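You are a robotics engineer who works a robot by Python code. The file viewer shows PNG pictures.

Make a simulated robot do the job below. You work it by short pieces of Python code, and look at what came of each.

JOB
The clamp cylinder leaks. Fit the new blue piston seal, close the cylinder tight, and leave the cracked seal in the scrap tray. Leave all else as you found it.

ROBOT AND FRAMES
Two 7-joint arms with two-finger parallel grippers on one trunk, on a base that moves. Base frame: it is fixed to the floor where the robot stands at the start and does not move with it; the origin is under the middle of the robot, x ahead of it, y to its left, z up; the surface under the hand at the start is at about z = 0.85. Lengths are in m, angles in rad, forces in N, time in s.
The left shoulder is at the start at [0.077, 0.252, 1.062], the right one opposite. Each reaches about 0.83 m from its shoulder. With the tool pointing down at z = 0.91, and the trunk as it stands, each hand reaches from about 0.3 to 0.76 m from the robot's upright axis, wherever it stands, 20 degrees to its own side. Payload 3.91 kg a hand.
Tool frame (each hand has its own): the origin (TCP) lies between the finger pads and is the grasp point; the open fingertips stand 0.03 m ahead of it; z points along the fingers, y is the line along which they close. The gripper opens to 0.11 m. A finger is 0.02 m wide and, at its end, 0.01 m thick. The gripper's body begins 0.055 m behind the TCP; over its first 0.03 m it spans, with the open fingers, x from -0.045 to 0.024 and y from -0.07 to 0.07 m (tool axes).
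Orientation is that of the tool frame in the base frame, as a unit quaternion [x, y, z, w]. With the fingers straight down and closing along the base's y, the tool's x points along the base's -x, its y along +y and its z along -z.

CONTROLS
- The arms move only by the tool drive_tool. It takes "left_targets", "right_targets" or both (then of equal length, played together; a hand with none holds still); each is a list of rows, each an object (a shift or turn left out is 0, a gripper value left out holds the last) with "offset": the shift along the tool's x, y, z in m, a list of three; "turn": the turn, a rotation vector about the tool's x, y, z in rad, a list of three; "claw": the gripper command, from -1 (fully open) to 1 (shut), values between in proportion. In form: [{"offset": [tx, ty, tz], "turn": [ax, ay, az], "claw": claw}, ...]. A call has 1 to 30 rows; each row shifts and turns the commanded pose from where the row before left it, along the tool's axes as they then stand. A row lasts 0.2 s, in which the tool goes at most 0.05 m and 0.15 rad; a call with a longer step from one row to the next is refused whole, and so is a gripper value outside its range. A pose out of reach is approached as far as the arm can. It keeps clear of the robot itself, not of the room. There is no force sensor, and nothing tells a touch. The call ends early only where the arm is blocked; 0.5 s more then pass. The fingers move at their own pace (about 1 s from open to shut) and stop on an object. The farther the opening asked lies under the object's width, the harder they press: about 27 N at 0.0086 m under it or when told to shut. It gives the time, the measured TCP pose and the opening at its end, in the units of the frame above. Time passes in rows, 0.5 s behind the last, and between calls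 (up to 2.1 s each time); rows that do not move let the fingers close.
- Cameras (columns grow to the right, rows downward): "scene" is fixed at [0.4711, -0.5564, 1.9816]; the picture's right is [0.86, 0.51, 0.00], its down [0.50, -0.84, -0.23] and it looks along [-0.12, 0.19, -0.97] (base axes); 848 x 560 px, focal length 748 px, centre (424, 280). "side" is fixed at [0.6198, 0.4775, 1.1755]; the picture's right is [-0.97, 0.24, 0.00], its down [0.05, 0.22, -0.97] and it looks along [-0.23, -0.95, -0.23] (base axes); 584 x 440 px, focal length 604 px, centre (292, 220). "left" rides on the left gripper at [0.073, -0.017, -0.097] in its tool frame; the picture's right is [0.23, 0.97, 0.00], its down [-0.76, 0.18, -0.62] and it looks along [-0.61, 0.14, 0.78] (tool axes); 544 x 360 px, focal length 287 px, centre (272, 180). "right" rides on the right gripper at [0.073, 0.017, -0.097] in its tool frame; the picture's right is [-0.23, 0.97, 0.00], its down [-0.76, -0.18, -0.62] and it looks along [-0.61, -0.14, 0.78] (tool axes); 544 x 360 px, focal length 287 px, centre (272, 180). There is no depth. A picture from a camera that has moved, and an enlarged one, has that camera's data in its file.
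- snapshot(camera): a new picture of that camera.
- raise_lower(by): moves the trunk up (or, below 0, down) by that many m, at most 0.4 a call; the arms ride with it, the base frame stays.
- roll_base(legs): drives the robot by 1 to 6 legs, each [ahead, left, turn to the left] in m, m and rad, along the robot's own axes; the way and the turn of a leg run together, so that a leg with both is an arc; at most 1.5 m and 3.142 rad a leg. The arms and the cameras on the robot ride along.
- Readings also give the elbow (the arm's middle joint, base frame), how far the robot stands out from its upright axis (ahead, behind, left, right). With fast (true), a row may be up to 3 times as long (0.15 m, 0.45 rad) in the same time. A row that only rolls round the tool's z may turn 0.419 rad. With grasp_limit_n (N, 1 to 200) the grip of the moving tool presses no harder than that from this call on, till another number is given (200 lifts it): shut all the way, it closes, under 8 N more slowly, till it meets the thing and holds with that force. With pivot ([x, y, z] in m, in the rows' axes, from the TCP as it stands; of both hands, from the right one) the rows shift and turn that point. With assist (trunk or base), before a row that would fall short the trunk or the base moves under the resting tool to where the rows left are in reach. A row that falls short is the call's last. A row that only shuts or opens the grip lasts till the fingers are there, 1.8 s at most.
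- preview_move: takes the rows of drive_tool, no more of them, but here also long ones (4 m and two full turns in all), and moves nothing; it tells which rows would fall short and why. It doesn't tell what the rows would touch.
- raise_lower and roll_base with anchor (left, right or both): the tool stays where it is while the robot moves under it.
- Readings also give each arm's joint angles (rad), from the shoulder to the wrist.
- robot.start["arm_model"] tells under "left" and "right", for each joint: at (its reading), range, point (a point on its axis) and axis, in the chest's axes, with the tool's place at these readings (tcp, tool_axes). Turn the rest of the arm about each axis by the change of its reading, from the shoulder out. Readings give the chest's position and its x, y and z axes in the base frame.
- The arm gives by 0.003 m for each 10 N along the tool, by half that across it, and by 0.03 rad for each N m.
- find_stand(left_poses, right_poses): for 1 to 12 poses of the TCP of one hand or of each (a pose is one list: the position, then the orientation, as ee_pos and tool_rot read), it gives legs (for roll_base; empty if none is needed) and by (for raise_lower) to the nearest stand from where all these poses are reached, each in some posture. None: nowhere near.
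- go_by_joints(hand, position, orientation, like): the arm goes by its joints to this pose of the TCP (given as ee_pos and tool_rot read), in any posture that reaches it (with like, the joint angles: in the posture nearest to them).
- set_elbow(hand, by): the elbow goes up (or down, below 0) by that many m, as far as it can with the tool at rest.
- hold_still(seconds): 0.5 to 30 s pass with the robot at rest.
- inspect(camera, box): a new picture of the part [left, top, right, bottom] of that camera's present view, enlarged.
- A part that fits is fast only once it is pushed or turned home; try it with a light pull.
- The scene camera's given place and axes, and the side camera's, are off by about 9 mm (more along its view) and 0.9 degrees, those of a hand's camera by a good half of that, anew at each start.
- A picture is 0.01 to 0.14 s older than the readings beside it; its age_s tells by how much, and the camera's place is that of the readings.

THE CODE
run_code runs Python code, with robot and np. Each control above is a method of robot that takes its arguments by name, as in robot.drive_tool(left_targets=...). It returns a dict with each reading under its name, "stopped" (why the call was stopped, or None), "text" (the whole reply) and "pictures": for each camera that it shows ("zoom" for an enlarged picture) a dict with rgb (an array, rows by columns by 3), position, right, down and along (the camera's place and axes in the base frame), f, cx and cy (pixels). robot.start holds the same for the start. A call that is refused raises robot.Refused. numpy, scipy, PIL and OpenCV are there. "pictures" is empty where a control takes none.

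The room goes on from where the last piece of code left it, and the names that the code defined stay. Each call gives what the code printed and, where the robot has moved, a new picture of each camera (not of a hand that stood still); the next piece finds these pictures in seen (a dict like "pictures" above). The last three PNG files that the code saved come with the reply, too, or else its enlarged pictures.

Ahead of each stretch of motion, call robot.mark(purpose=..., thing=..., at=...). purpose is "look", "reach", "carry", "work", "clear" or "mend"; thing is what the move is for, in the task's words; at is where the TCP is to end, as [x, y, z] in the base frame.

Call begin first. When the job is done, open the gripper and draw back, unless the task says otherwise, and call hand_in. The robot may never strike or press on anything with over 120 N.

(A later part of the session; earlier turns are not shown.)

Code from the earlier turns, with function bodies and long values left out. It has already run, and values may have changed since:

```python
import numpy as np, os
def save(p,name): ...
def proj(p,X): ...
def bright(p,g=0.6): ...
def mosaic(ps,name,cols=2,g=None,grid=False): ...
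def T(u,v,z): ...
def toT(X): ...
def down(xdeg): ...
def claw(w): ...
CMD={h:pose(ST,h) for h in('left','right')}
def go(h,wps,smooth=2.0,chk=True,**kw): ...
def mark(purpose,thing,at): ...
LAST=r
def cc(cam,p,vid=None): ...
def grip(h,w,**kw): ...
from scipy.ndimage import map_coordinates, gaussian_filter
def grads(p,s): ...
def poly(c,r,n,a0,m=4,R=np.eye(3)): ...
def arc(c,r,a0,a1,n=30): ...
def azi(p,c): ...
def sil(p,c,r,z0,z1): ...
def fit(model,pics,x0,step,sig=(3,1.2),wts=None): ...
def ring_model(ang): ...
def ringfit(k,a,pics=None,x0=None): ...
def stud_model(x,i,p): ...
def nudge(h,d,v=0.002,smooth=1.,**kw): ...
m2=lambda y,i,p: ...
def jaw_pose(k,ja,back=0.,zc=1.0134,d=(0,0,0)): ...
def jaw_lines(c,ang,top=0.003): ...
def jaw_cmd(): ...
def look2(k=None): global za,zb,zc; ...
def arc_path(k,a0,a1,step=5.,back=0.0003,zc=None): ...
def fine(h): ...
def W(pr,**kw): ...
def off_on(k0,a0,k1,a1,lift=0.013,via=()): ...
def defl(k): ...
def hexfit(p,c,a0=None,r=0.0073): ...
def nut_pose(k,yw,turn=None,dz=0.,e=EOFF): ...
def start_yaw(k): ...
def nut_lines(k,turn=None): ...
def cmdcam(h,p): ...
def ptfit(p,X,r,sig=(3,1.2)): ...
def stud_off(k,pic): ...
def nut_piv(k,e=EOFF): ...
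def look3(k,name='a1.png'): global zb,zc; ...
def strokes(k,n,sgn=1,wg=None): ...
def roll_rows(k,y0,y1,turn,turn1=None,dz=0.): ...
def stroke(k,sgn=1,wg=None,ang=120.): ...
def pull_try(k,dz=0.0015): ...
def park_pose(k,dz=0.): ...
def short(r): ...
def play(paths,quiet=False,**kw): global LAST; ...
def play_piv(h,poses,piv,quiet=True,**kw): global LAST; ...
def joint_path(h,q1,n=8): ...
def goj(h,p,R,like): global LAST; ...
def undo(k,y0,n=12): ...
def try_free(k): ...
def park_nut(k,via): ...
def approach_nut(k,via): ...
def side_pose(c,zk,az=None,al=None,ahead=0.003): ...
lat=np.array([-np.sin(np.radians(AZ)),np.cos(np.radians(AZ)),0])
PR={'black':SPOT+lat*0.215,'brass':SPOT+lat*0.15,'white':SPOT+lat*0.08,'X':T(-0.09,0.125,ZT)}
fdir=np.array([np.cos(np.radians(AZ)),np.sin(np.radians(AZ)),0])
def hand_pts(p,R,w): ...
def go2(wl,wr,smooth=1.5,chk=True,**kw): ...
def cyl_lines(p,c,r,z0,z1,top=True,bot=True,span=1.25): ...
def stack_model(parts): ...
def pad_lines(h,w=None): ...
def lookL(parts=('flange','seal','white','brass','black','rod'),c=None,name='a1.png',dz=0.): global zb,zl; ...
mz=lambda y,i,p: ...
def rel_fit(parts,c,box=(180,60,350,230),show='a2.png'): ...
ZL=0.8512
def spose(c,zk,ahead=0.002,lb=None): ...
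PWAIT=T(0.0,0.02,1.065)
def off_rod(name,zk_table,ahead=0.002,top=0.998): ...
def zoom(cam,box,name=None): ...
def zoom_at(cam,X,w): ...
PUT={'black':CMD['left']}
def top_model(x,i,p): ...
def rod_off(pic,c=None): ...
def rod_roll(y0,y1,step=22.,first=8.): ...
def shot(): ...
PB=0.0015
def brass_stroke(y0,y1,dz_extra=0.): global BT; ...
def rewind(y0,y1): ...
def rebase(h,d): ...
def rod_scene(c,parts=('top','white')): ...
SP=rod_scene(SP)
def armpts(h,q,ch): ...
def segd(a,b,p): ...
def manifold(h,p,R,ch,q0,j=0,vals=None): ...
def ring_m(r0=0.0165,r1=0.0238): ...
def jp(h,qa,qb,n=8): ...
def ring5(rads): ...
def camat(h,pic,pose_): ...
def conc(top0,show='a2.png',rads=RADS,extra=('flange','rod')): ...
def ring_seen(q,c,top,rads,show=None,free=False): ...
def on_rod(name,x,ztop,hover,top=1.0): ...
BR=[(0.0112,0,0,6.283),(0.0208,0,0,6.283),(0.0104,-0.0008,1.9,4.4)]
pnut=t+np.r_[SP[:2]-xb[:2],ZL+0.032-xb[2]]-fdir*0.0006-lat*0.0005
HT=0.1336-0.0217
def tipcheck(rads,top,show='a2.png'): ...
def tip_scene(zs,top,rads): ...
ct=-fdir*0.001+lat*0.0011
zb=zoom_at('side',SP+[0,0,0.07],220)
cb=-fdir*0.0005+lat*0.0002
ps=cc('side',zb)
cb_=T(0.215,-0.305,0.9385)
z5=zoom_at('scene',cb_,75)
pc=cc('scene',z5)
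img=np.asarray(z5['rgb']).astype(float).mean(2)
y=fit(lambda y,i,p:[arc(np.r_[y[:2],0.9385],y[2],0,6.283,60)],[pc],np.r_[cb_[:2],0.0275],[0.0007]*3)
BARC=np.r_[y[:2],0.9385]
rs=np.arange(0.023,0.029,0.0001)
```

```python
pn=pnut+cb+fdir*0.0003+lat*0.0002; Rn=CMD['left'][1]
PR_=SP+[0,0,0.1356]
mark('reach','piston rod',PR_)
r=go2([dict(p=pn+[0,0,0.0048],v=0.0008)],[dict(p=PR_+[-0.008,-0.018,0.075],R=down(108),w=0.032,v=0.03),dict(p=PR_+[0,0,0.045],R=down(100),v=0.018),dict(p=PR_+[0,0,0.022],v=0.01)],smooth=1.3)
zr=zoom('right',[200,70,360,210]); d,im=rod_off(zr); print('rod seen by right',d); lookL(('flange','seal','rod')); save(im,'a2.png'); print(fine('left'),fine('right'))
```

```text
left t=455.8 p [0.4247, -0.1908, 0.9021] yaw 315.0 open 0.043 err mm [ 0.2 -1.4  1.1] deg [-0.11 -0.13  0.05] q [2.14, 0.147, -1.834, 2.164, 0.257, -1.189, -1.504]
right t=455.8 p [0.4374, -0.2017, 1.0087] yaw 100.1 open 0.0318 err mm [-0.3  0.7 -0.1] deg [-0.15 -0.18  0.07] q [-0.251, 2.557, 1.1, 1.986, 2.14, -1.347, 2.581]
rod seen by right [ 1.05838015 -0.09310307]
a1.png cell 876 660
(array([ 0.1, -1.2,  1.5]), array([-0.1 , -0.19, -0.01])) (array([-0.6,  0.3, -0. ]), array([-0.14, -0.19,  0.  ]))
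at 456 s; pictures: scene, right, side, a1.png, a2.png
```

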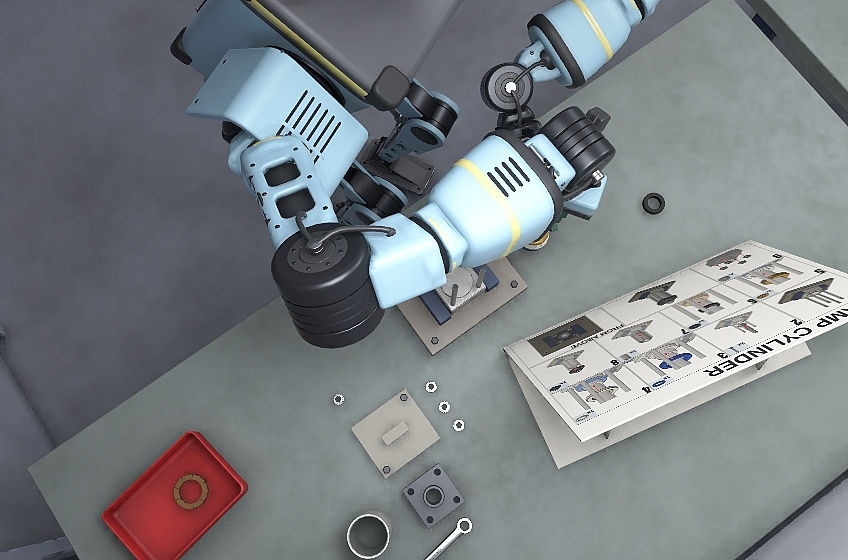

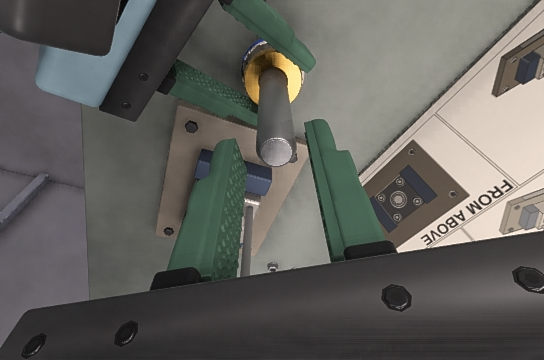

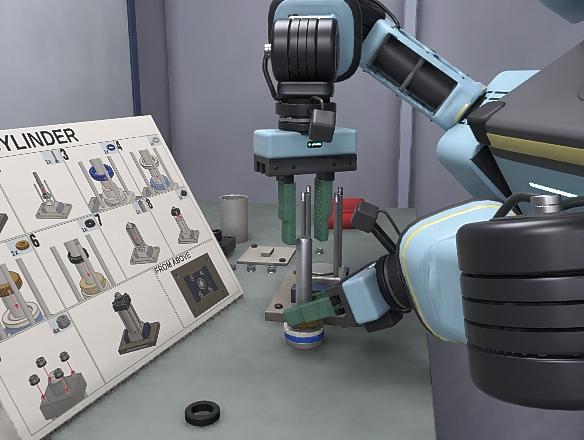

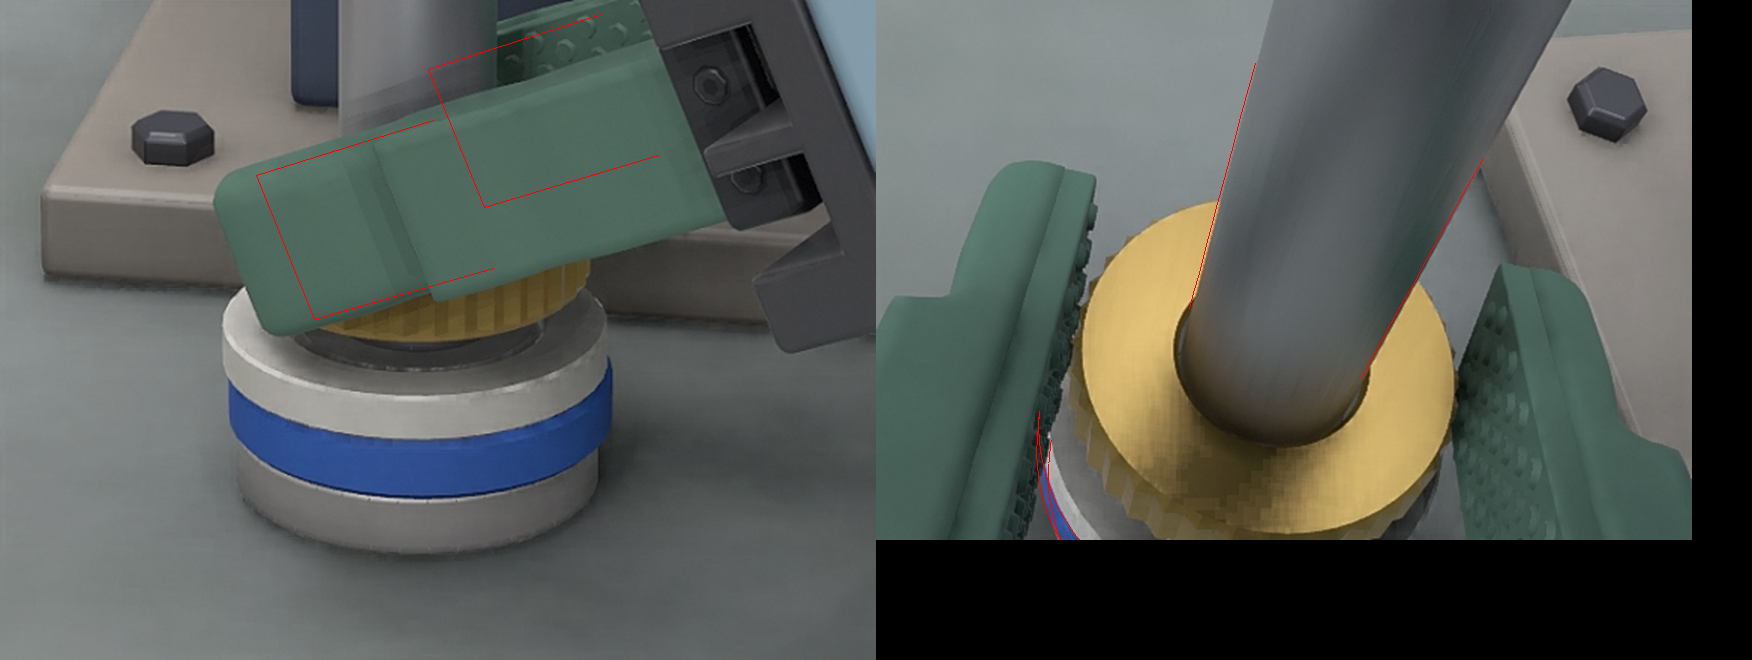

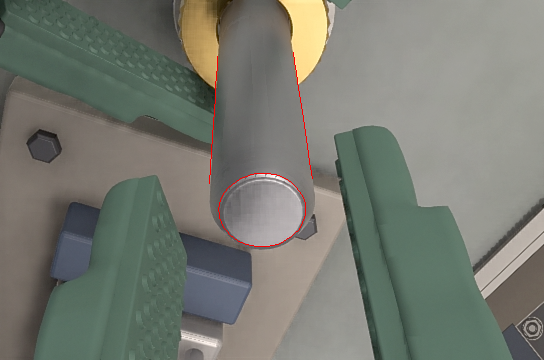

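```python
PR_=SP+[0.0006,-0.0001,0.1356]
r=go('right',[dict(p=PR_,w=0.028,v=0.008)],smooth=1.2,quiet=True)
r=grip('right',0.008)
s0=shot()
mark('work','brass nut',PR_)
BT=1150.
r=brass_stroke(100,400,-0.0003)
s1=shot(); mosaic([s0[0],s1[0],s0[1],s1[1]],'a1.png',g=0.8); print(BT,fine('left'),fine('right'))
```

```text
right t=457.5 p [0.4384, -0.2029, 0.9862] yaw 100.1 open 0.0194 err mm [ 0.1 -0.4 -0.6] deg [-0.15 -0.18  0.07] q [-0.302, 2.553, 1.093, 2.012, 2.082, -1.311, 2.609]
left t=460.9 p [0.4237, -0.1893, 0.9003] yaw 314.9 open 0.043 err mm [-0.8  0.1  0.8] deg [ 0.13 -0.06  0.18] q [2.149, 0.143, -1.838, 2.168, 0.262, -1.194, -1.497]
right t=460.9 p [0.4383, -0.2027, 0.9863] yaw 40.1 open 0.0194 err mm [-0.  -0.2 -0.5] deg [ 0.15 -0.07  0.13] q [-0.744, 2.473, 1.628, 2.009, 1.855, -1.679, -2.478]
a1.png cell 584 440
850.0 (array([-0.6,  0.4,  1.7]), array([ 0.11, -0.05,  0.15])) (array([-0.5, -0. , -0.5]), array([ 0.12, -0.01,  0.05]))
at 461 s; pictures: scene, right, side, a1.png
```

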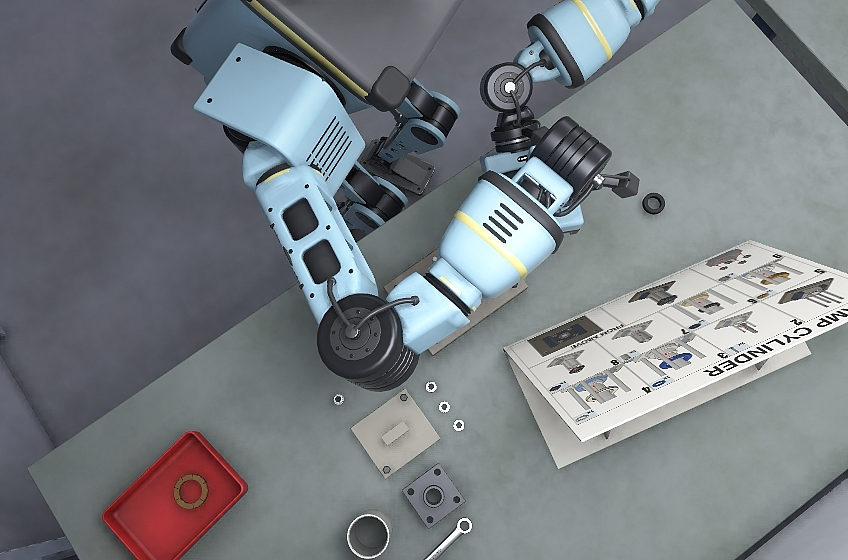

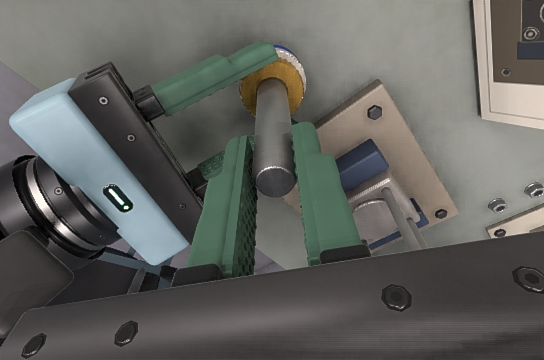

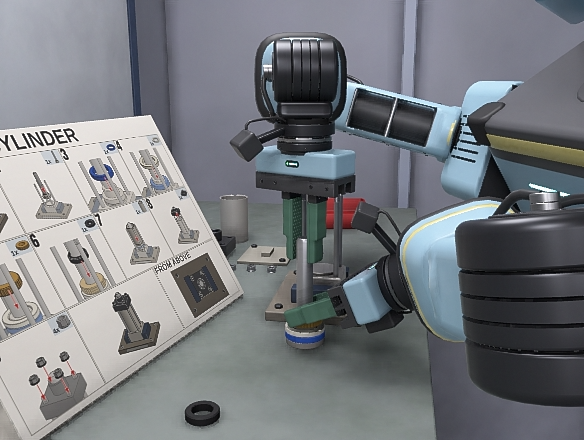

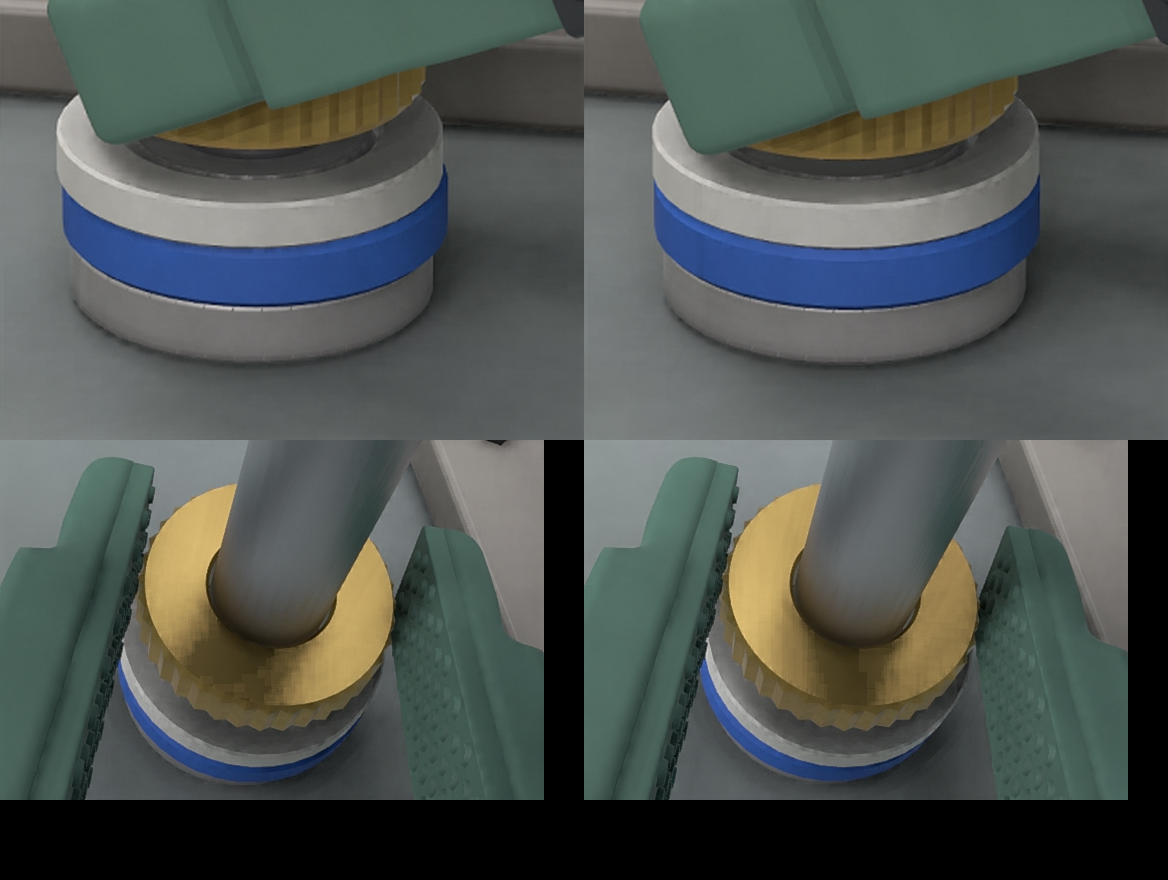

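```python
def ringoff(z):
    ps=cc('side',z); rt=np.array(ps['right'])*[1,1,0]; rt/=np.linalg.norm(rt); img=np.asarray(z['rgb']).astype(float); out={}
    y0=fit(lambda y,i,p:sil(p,SP+rt*y[0],0.0232,ZL+0.002,ZL+0.006),[ps],[0.],[0.0005],sig=(4,2,1.2))[0]
    for nm,z0,z1 in [('seal',0.0095,0.014),('white',0.0172,0.0205)]:
        y=fit(lambda y,i,p:sil(p,SP+rt*y[0],0.02468,ZL+z0,ZL+z1),[ps],[y0],[0.0002],sig=(2,1.2)); out[nm]=round((y[0]-y0)*1000,2)
    out['flange']=round(y0*1000,2); return out
print(ringoff(s0[0]),ringoff(s1[0]))
r=rewind(400,100)
r=brass_stroke(100,400,-0.0003)
s2=shot(); mosaic([s1[0],s2[0],s1[1],s2[1]],'a1.png',g=0.8); print(BT,ringoff(s2[0]),fine('left'),fine('right'),LAST['right_elbow'])
```

```text
{'seal': np.float64(0.39), 'white': np.float64(-0.29), 'flange': np.float64(-0.09)} {'seal': np.float64(0.23), 'white': np.float64(0.08), 'flange': np.float64(1.05)}
left t=468.9 p [0.4236, -0.1888, 0.8993] yaw 315.1 open 0.043 err mm [-0.9  0.6  1.1] deg [-0.27 -0.45  0.32] q [2.133, 0.145, -1.848, 2.164, 0.234, -1.192, -1.491]
right t=468.9 p [0.4381, -0.2027, 0.9864] yaw 39.9 open 0.0196 err mm [-0.2 -0.2 -0.4] deg [ 0.07  0.15 -0.12] q [-0.756, 2.475, 1.628, 2.011, 1.847, -1.679, -2.477]
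a1.png cell 584 440
550.0 {'seal': np.float64(-0.18), 'white': np.float64(0.25), 'flange': np.float64(0.75)} (array([-0.5,  0.6,  2.4]), array([-0.29, -0.43,  0.29])) (array([-0.6, -0. , -0.4]), array([ 0.06,  0.12, -0.11])) [0.3471, -0.4934, 1.1361]
at 469 s; pictures: scene, side, a1.png
```

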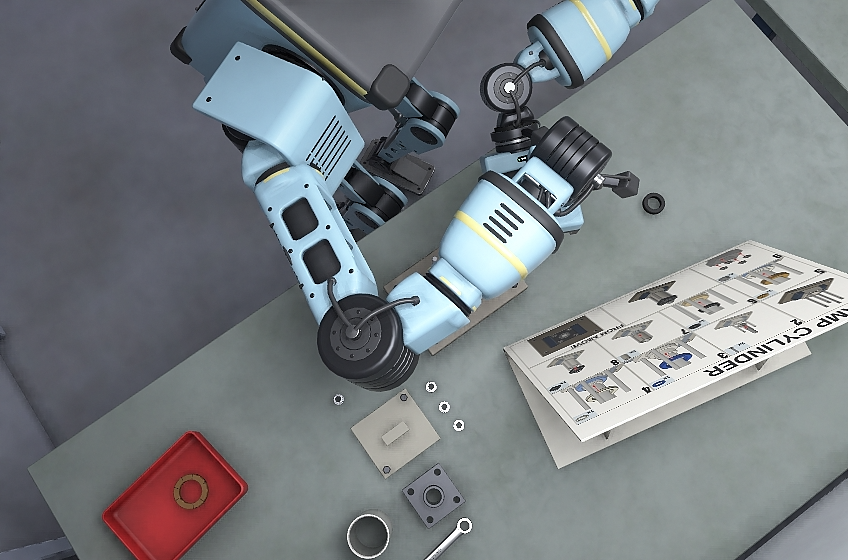

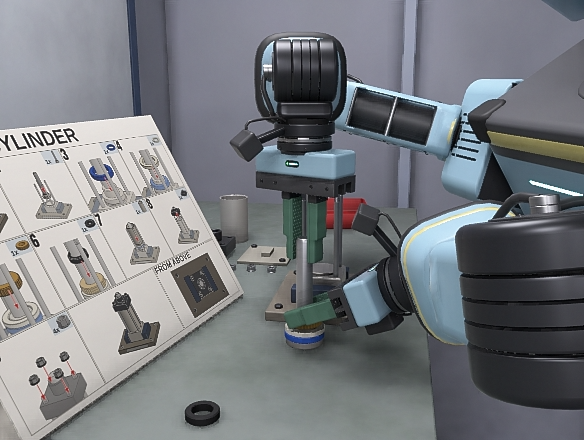

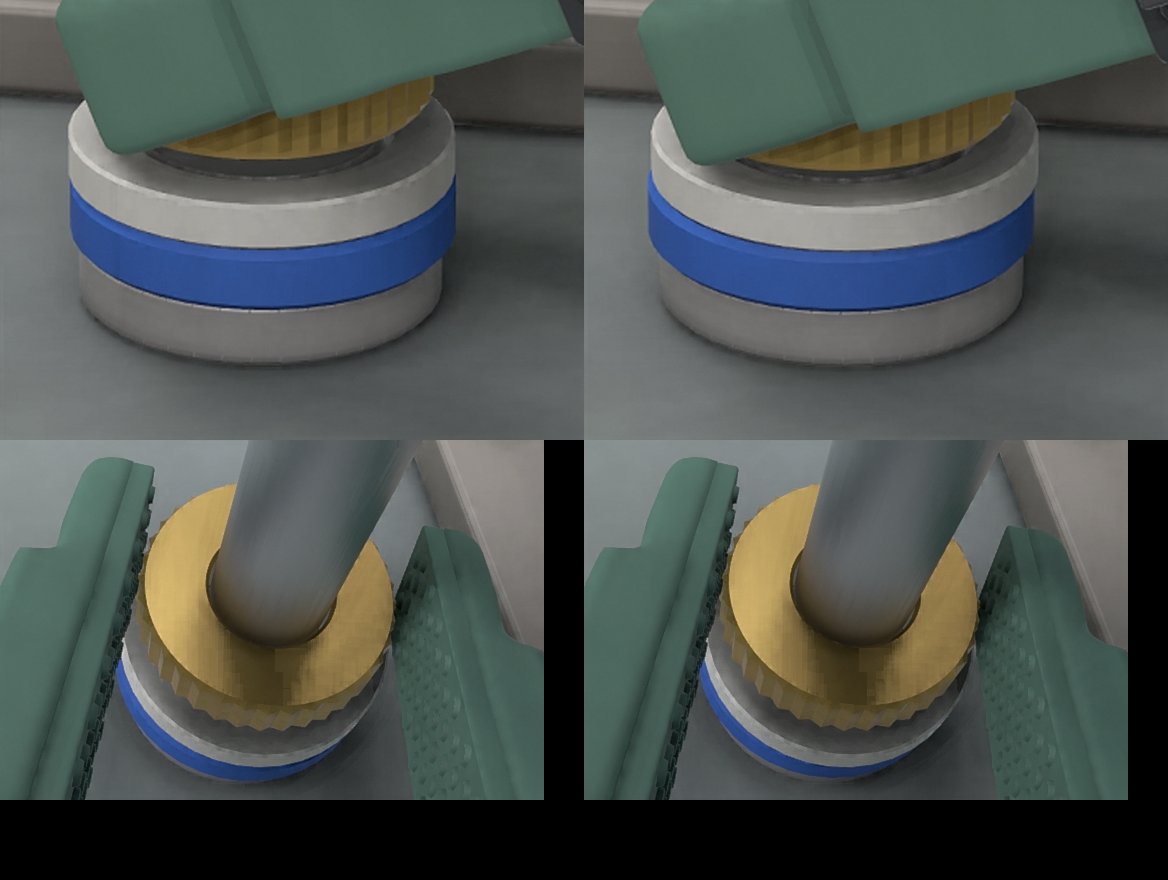

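```python
t=CMD['left'][0]+[0,0,0.0008]; low=np.r_[pn[:2],pn[2]-0.0148]
mark('work','new blue piston seal',low)
rows=[(t,Rn,claw(0.057)),(t-[0,0,0.004],Rn),((t+low)/2,Rn),(low+[0,0,0.003],Rn),(low,Rn),(low,Rn,claw(0.0445))]
r=play({'left':rows}); s3=shot(); print(ringoff(s3[0]))
mark('reach','brass nut',t)
t2=t+[0,0,0.0002]
rows=[(low,Rn,claw(0.056)),(low+[0,0,0.004],Rn),((t2+low)/2,Rn),(t2-[0,0,0.003],Rn),(t2,Rn),(t2,Rn,claw(0.03))]
r=play({'left':rows}); s4=shot(); print(ringoff(s4[0]))
mosaic([s3[0],s4[0],s3[1],s4[1]],'a1.png',g=0.8); print(fine('left'))
```

```text
left t=471.2 p [0.4244, -0.1885, 0.8807] yaw 314.7 open 0.0487 err mm [-0.1  0.9 -0.7] deg [ 0.18 -0.19  0.26] q [2.1, 0.138, -1.876, 2.149, 0.197, -1.19, -1.484]
{'seal': np.float64(-1.38), 'white': np.float64(0.17), 'flange': np.float64(0.75)}
left t=473.4 p [0.423, -0.188, 0.8991] yaw 314.9 open 0.043 err mm [-1.5  1.4 -0.1] deg [ 0.12 -0.17  0.35] q [2.135, 0.143, -1.847, 2.166, 0.246, -1.196, -1.497]
{'seal': np.float64(0.19), 'white': np.float64(0.34), 'flange': np.float64(0.63)}
a1.png cell 584 440
(array([-1. ,  0.8,  0. ]), array([ 0.09, -0.17,  0.32]))
at 473 s; pictures: scene, side, a1.png
```

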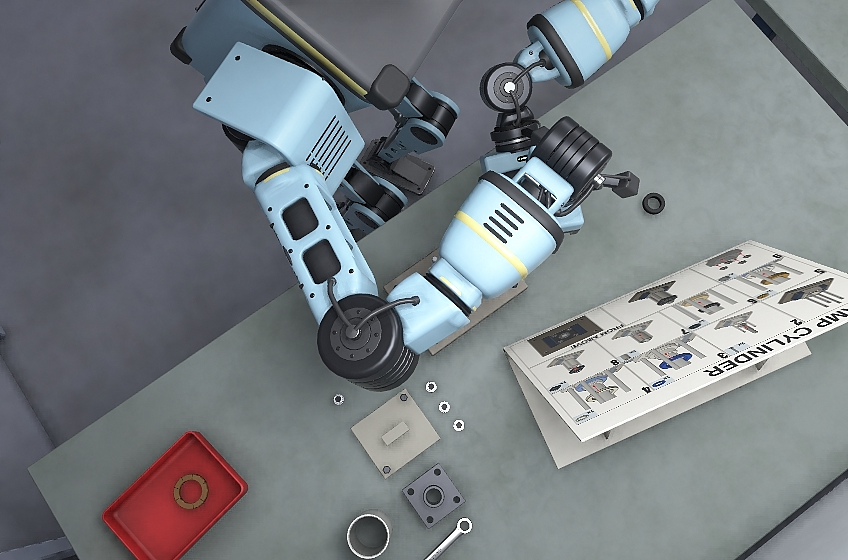

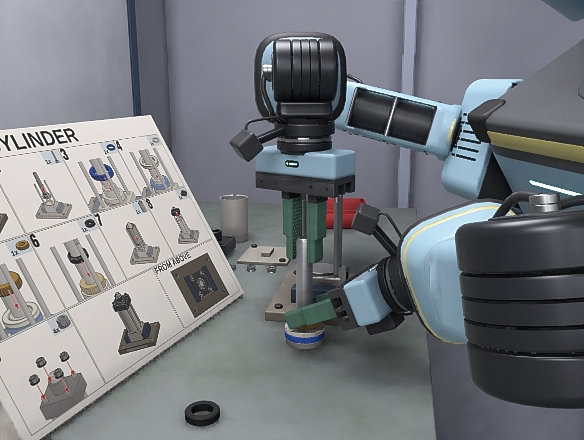

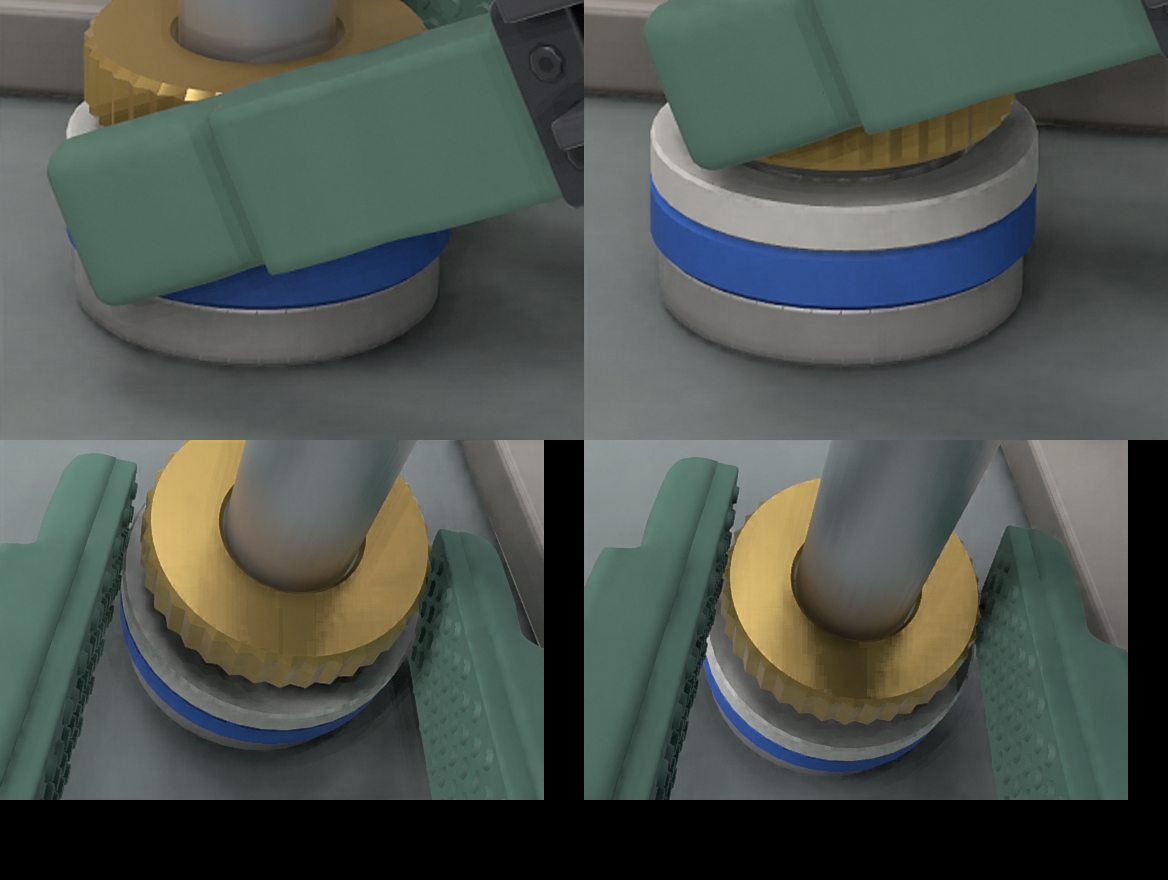

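```python
BT=840.; pn=CMD['left'][0]-[0,0,BT/360*PB]
mark('work','brass nut',PR_)
r=rewind(400,100); r=brass_stroke(100,400,-0.0001); s5=shot(); print(BT,ringoff(s5[0]),fine('left'),fine('right'))
r=rewind(400,100); r=brass_stroke(100,400,-0.0001); s6=shot(); print(BT,ringoff(s6[0]),fine('left'),fine('right'))
mosaic([s5[0],s6[0],s5[1],s6[1]],'a1.png',g=0.8)
```

```text
left t=481.0 p [0.423, -0.1883, 0.8971] yaw 314.9 open 0.043 err mm [-1.5  1.1 -0.8] deg [ 0.13 -0.06  0.18] q [2.133, 0.145, -1.847, 2.164, 0.246, -1.194, -1.496]
right t=481.0 p [0.439, -0.2027, 0.986] yaw 40.1 open 0.0194 err mm [ 0.7 -0.2 -0.8] deg [-0.01  0.36  0.13] q [-0.744, 2.475, 1.616, 2.005, 1.855, -1.672, -2.485]
540.0 {'seal': np.float64(0.13), 'white': np.float64(0.17), 'flange': np.float64(0.11)} (array([-1. ,  0.9, -0.1]), array([ 0.07, -0.08,  0.24])) (array([ 0. ,  0.3, -0.8]), array([0.02, 0.34, 0.12]))
left t=488.6 p [0.4239, -0.1874, 0.897] yaw 315.5 open 0.043 err mm [-0.6  2.   0.4] deg [-0.35 -0.04  0.03] q [2.136, 0.15, -1.843, 2.171, 0.243, -1.194, -1.496]
right t=488.6 p [0.4385, -0.2025, 0.9863] yaw 40.1 open 0.0194 err mm [ 0.2  0.  -0.5] deg [-0.16  0.43  0.13] q [-0.738, 2.477, 1.627, 2.005, 1.861, -1.682, -2.48]
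240.0 {'seal': np.float64(-0.36), 'white': np.float64(-0.46), 'flange': np.float64(0.62)} (array([-0.5,  2.4,  0.2]), array([-0.32, -0.09,  0.1 ])) (array([-0.5,  0.5, -0.5]), array([-0.11,  0.37,  0.07]))
a1.png cell 584 440
at 489 s; pictures: scene, side, a1.png
```

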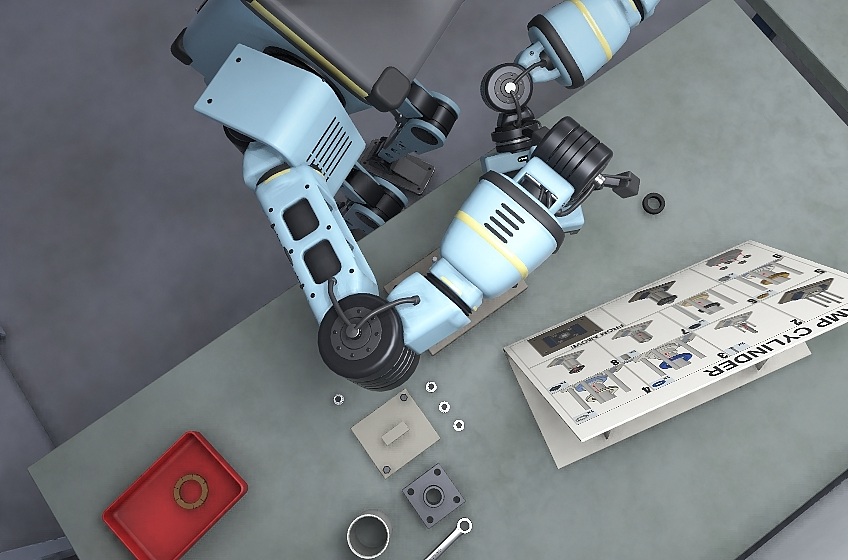

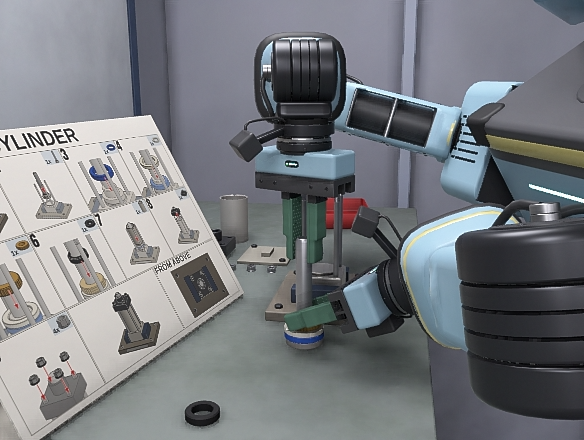

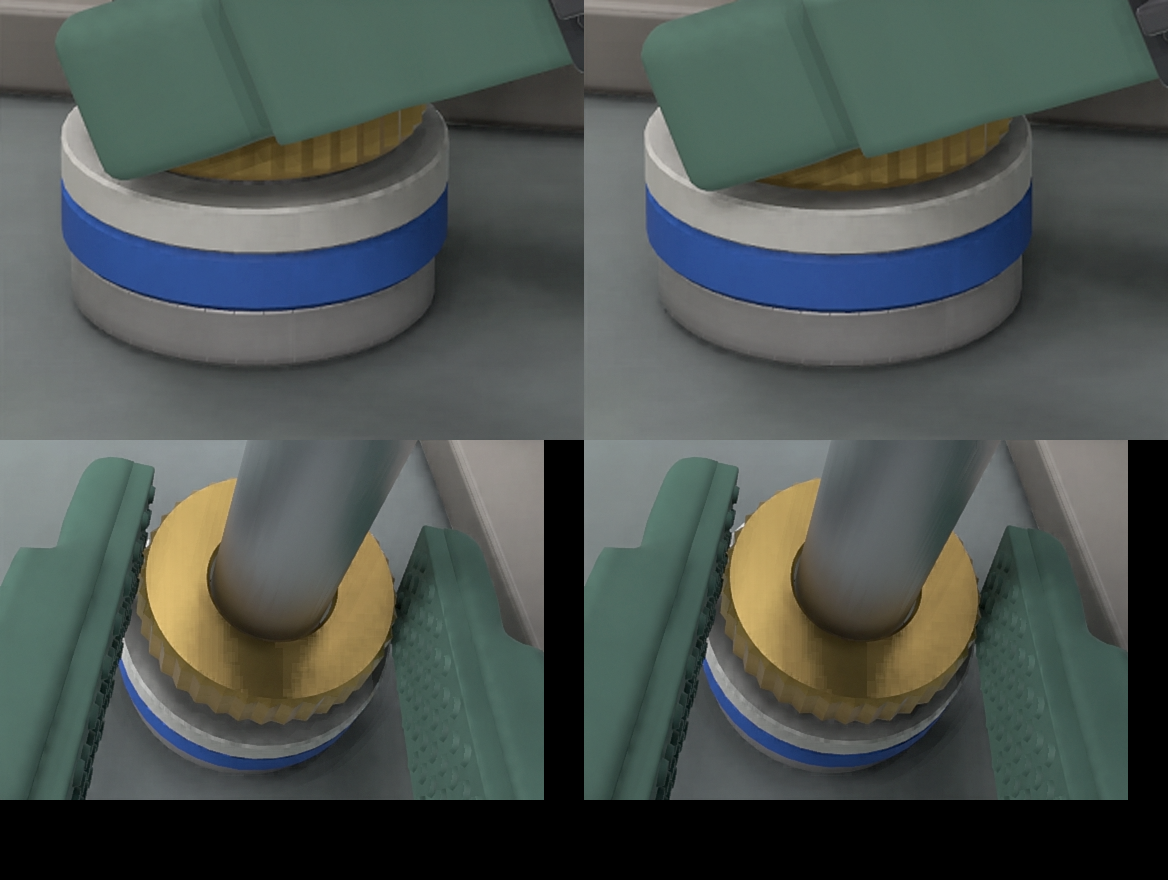

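```python
rebase('left',[-0.0004,0.0016,0])
r=rewind(400,100); s7=shot(); r=brass_stroke(100,400,0.0001); s8=shot(); print(BT,ringoff(s7[0]),ringoff(s8[0]),fine('left'),fine('right'))
mosaic([s7[0],s8[0],s7[1],s8[1]],'a1.png',g=0.8)
```

```text
left t=496.8 p [0.4231, -0.1909, 0.8944] yaw 315.0 open 0.043 err mm [-1.4 -1.5 -1.2] deg [ 0.04 -0.03  0.12] q [2.128, 0.141, -1.848, 2.162, 0.243, -1.192, -1.496]
right t=496.8 p [0.4383, -0.2035, 0.9875] yaw 39.5 open 0.0196 err mm [-0.  -1.   0.7] deg [ 0.22  0.08 -0.48] q [-0.745, 2.471, 1.618, 2.009, 1.85, -1.669, -2.473]
-60.0 {'seal': np.float64(-0.24), 'white': np.float64(-0.27), 'flange': np.float64(0.76)} {'seal': np.float64(-0.27), 'white': np.float64(-0.38), 'flange': np.float64(0.38)} (array([-1.1, -0.8, -0.8]), array([0.05, 0.  , 0.12])) (array([ 0.6, -1.6,  0.2]), array([ 0.24,  0.  , -0.55]))
a1.png cell 584 440
at 497 s; pictures: scene, side, a1.png
```

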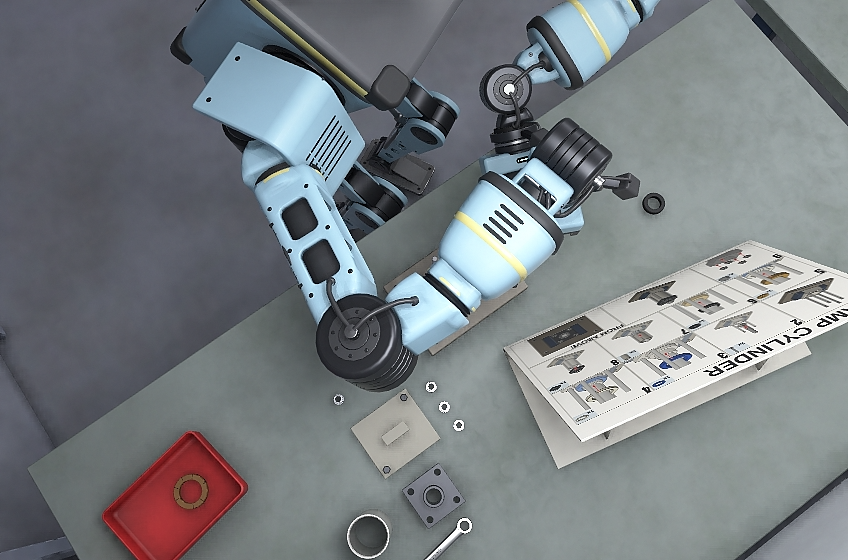

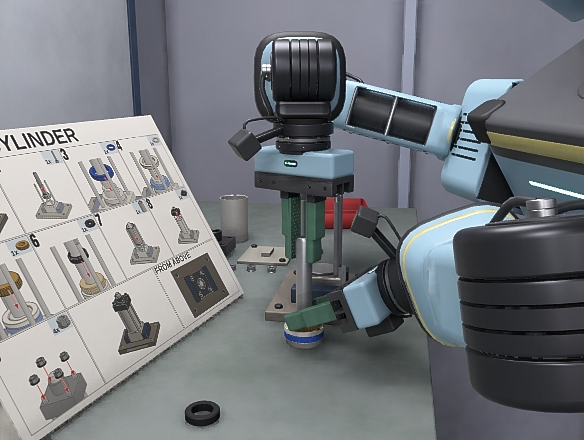

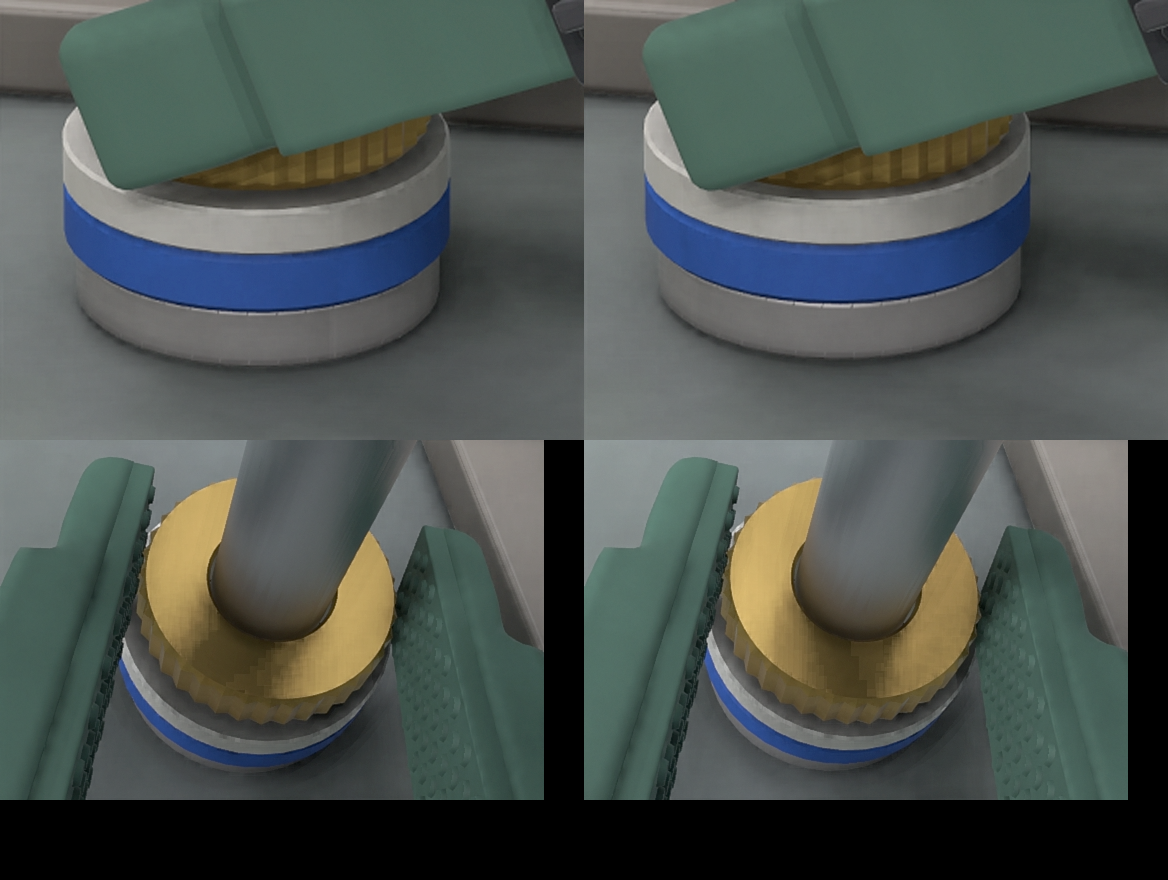

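```python
def nutheight(z):
    ps=cc('side',z); a=azi(ps,SP); rt=np.array(ps['right'])*[1,1,0]; rt/=np.linalg.norm(rt); tw=np.array([np.cos(a),np.sin(a),0])
    o=ringoff(z)['flange']/1000; c=SP+rt*o; img=np.asarray(z['rgb']).astype(float)
    def prof(r_,zs_,a0,a1,f):
        out=[]
        for zz in zs_:
            uv=proj(ps,arc(c+[0,0,zz],r_,a+a0,a+a1,60))-0.5; out.append([map_coordinates(img[...,k],[uv[:,1],uv[:,0]],order=1).mean() for k in range(3)])
        return f(np.array(out))
    def half(zs_,v):
        lo,hi=v[:6].mean(),v[-6:].mean(); s=(v-lo)/(hi-lo); return zs_[0]+(1-np.clip(s,0,1)).sum()*(zs_[1]-zs_[0])
    z1=np.arange(0.0055,0.0115,0.00005); e1=half(z1,prof(0.0235,z1,-0.3,0.5,lambda A:(A[:,2]-A[:,0])/A.sum(1)))
    z3=np.arange(0.0125,0.0185,0.00005); e3=half(z3,prof(0.0247,z3,-0.3,0.5,lambda A:(A[:,2]-A[:,0])/A.sum(1)))
    z2=np.arange(0.0195,0.0295,0.00005); v=prof(0.0215,z2,0.1,0.55,lambda A:(A[:,0]-A[:,2])/A.sum(1)); i=np.argmax(v>0.5*(v[:6].mean()+np.percentile(v,85))); e2=z2[i]
    return np.round([e1*1000,e3*1000,e2*1000,(e2-e1)*1000,(e2-e3)*1000],2)
for n,s in zip('01245678',(s0,s1,s2,s4,s5,s6,s7,s8)): print(n,nutheight(s[0]))
z=zoom('side',[292,318,328,345]); save(bright(z,0.6),'a1.png')
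```

```text
0 [ 7.71 15.96 27.7  19.99 11.74]
1 [ 7.33 15.84 26.4  19.07 10.56]
2 [ 7.05 15.47 24.9  17.85  9.43]
4 [ 7.32 15.44 24.95 17.63  9.51]
5 [ 7.13 15.21 23.65 16.52  8.44]
6 [ 6.98 15.08 22.35 15.37  7.27]
7 [ 7.   15.11 22.35 15.35  7.24]
8 [ 8.17 16.37 22.35 14.18  5.98]
at 497 s; pictures: a1.png
```

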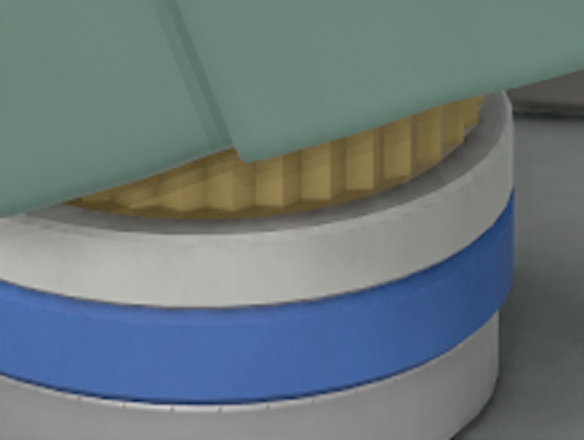

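```python
r=rewind(400,310); a0=(fine('left'),fine('right')); s9=shot()
r=play({'right':rod_roll(310,400,step=12.,first=6.)}); s10=shot()
print(a0); print(fine('left'),fine('right'))
for s in (s9,s10): print(nutheight(s[0]),ringoff(s[0]))
mosaic([s9[0],s10[0],s9[1],s10[1]],'a1.png',g=0.8)
```

```text
right t=501.7 p [0.4377, -0.2033, 0.9862] yaw 39.4 open 0.0196 err mm [-0.6 -0.8 -0.6] deg [-0.07 -0.15 -0.59] q [-0.742, 2.473, 1.611, 2.009, 1.848, -1.667, -2.471]
((array([-0.5,  0.2,  0.7]), array([-0.02,  0.05,  0.05])), (array([-0.9, -1.1, -0.5]), array([-0.18,  0.07, -0.38])))
(array([-1.6,  0.7,  2.1]), array([ 0.01, -0.16,  0.45])) (array([-0.6, -0.8, -0.5]), array([-0.08, -0.14, -0.61]))
[ 8.2  16.37 22.4  14.2   6.03] {'seal': np.float64(-0.39), 'white': np.float64(-0.57), 'flange': np.float64(0.6)}
[ 7.92 16.07 22.1  14.18  6.03] {'seal': np.float64(-0.32), 'white': np.float64(-0.47), 'flange': np.float64(0.03)}
a1.png cell 584 440
at 502 s; pictures: scene, side, a1.png
```

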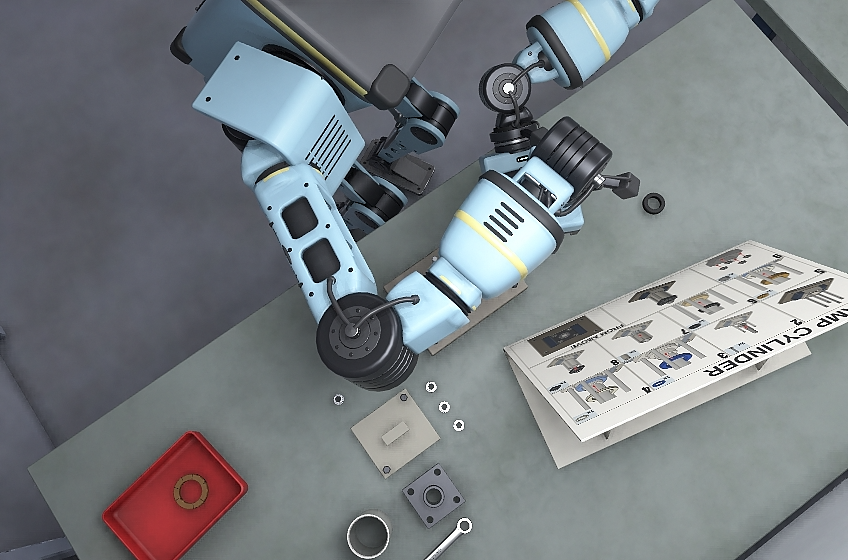

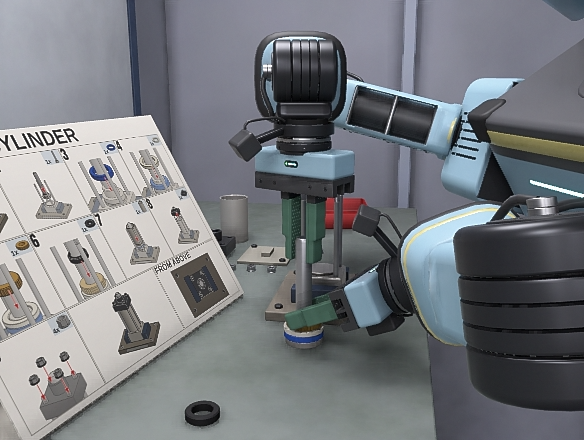

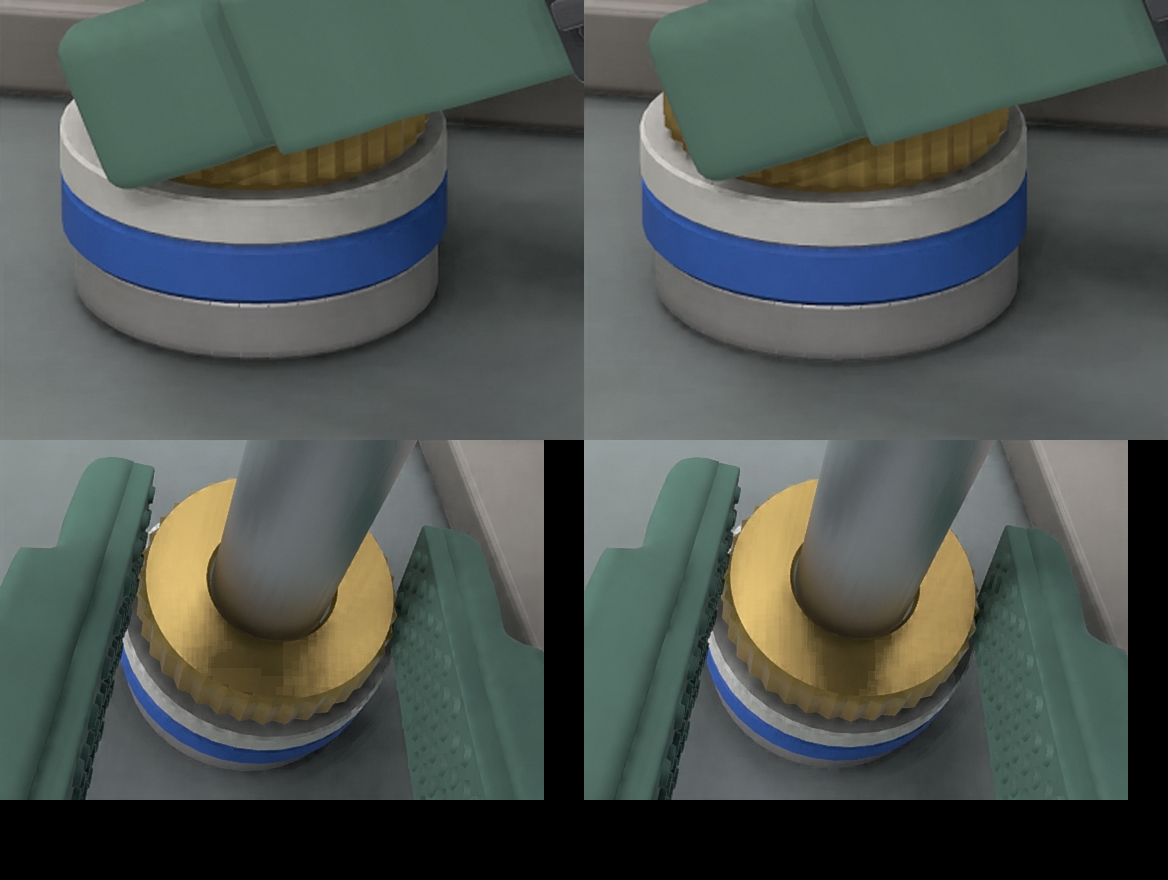

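```python
t=CMD['left'][0]; pk=PUT['black'][0].copy()
mark('clear','brass nut',t+[0,0,0.014]-fdir*0.046)
r=play({'left':[(t,Rn,claw(0.054))],'right':[(PR_,down(400),claw(0.03))]},quiet=True)
mark('reach','black ring',pk)
r=go2([dict(p=t+[0,0,0.008]-fdir*0.010,v=0.010),
  dict(p=t+[0,0,0.012]-fdir*0.046+lat*0.006,v=0.025),
  dict(p=pk+[0,0,0.022]-fdir*0.03-lat*0.02,v=0.04,w=0.046),
  dict(p=pk+[0,0,0.014]-fdir*0.010,v=0.015,w=0.044),
  dict(p=pk+[0,0,0.005]-fdir*0.002,v=0.008)],
  [dict(p=PR_+[0,0,0.045],v=0.018),dict(p=PR_+[-0.01,-0.025,0.078],R=down(380),v=0.03),dict(p=PWAIT,R=down(300),v=0.035)],smooth=1.5)
KR=[(0.0112,0,0,6.283),(0.0162,0,0,6.283),(0.0104,-0.0008,1.9,4.4),(0.017,-0.0008,-1.3,1.3)]
zl=zoom('left',[190,90,340,225]); xk=ring_seen(cmdcam('left',zl),PR['black'],ZL+0.008,KR,'a2.png'); print(fine('left'))
SPn=rod_scene(SP); zb=zoom_at('side',SP+[0,0,0.02],80); save(zb,'a1.png')
```

```text
left t=506.6 p [0.5611, -0.047, 0.8798] yaw 314.7 open 0.0438 err mm [-1.7 -2.3  0.9] deg [-0.11 -0.2  -0.22] q [2.182, 0.602, -1.944, 2.011, 0.206, -0.595, -1.646]
right t=506.6 p [0.3826, -0.3168, 1.065] yaw 299.8 open 0.0306 err mm [-1.9 -1.4  0. ] deg [ 0.1  -0.06 -0.16] q [-0.276, 2.131, 1.368, 2.136, 2.121, -1.721, -0.962]
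ring seen: ahead 1.63 left 1.51 up -0.51 pitch 0.0 roll 0.0
(array([-2. , -1.7,  0.9]), array([-0.12, -0.18, -0.2 ]))
rod by scene [-0.27 -1.03]
at 507 s; pictures: scene, right, left, side, a2.png, a3.png, a1.png
```

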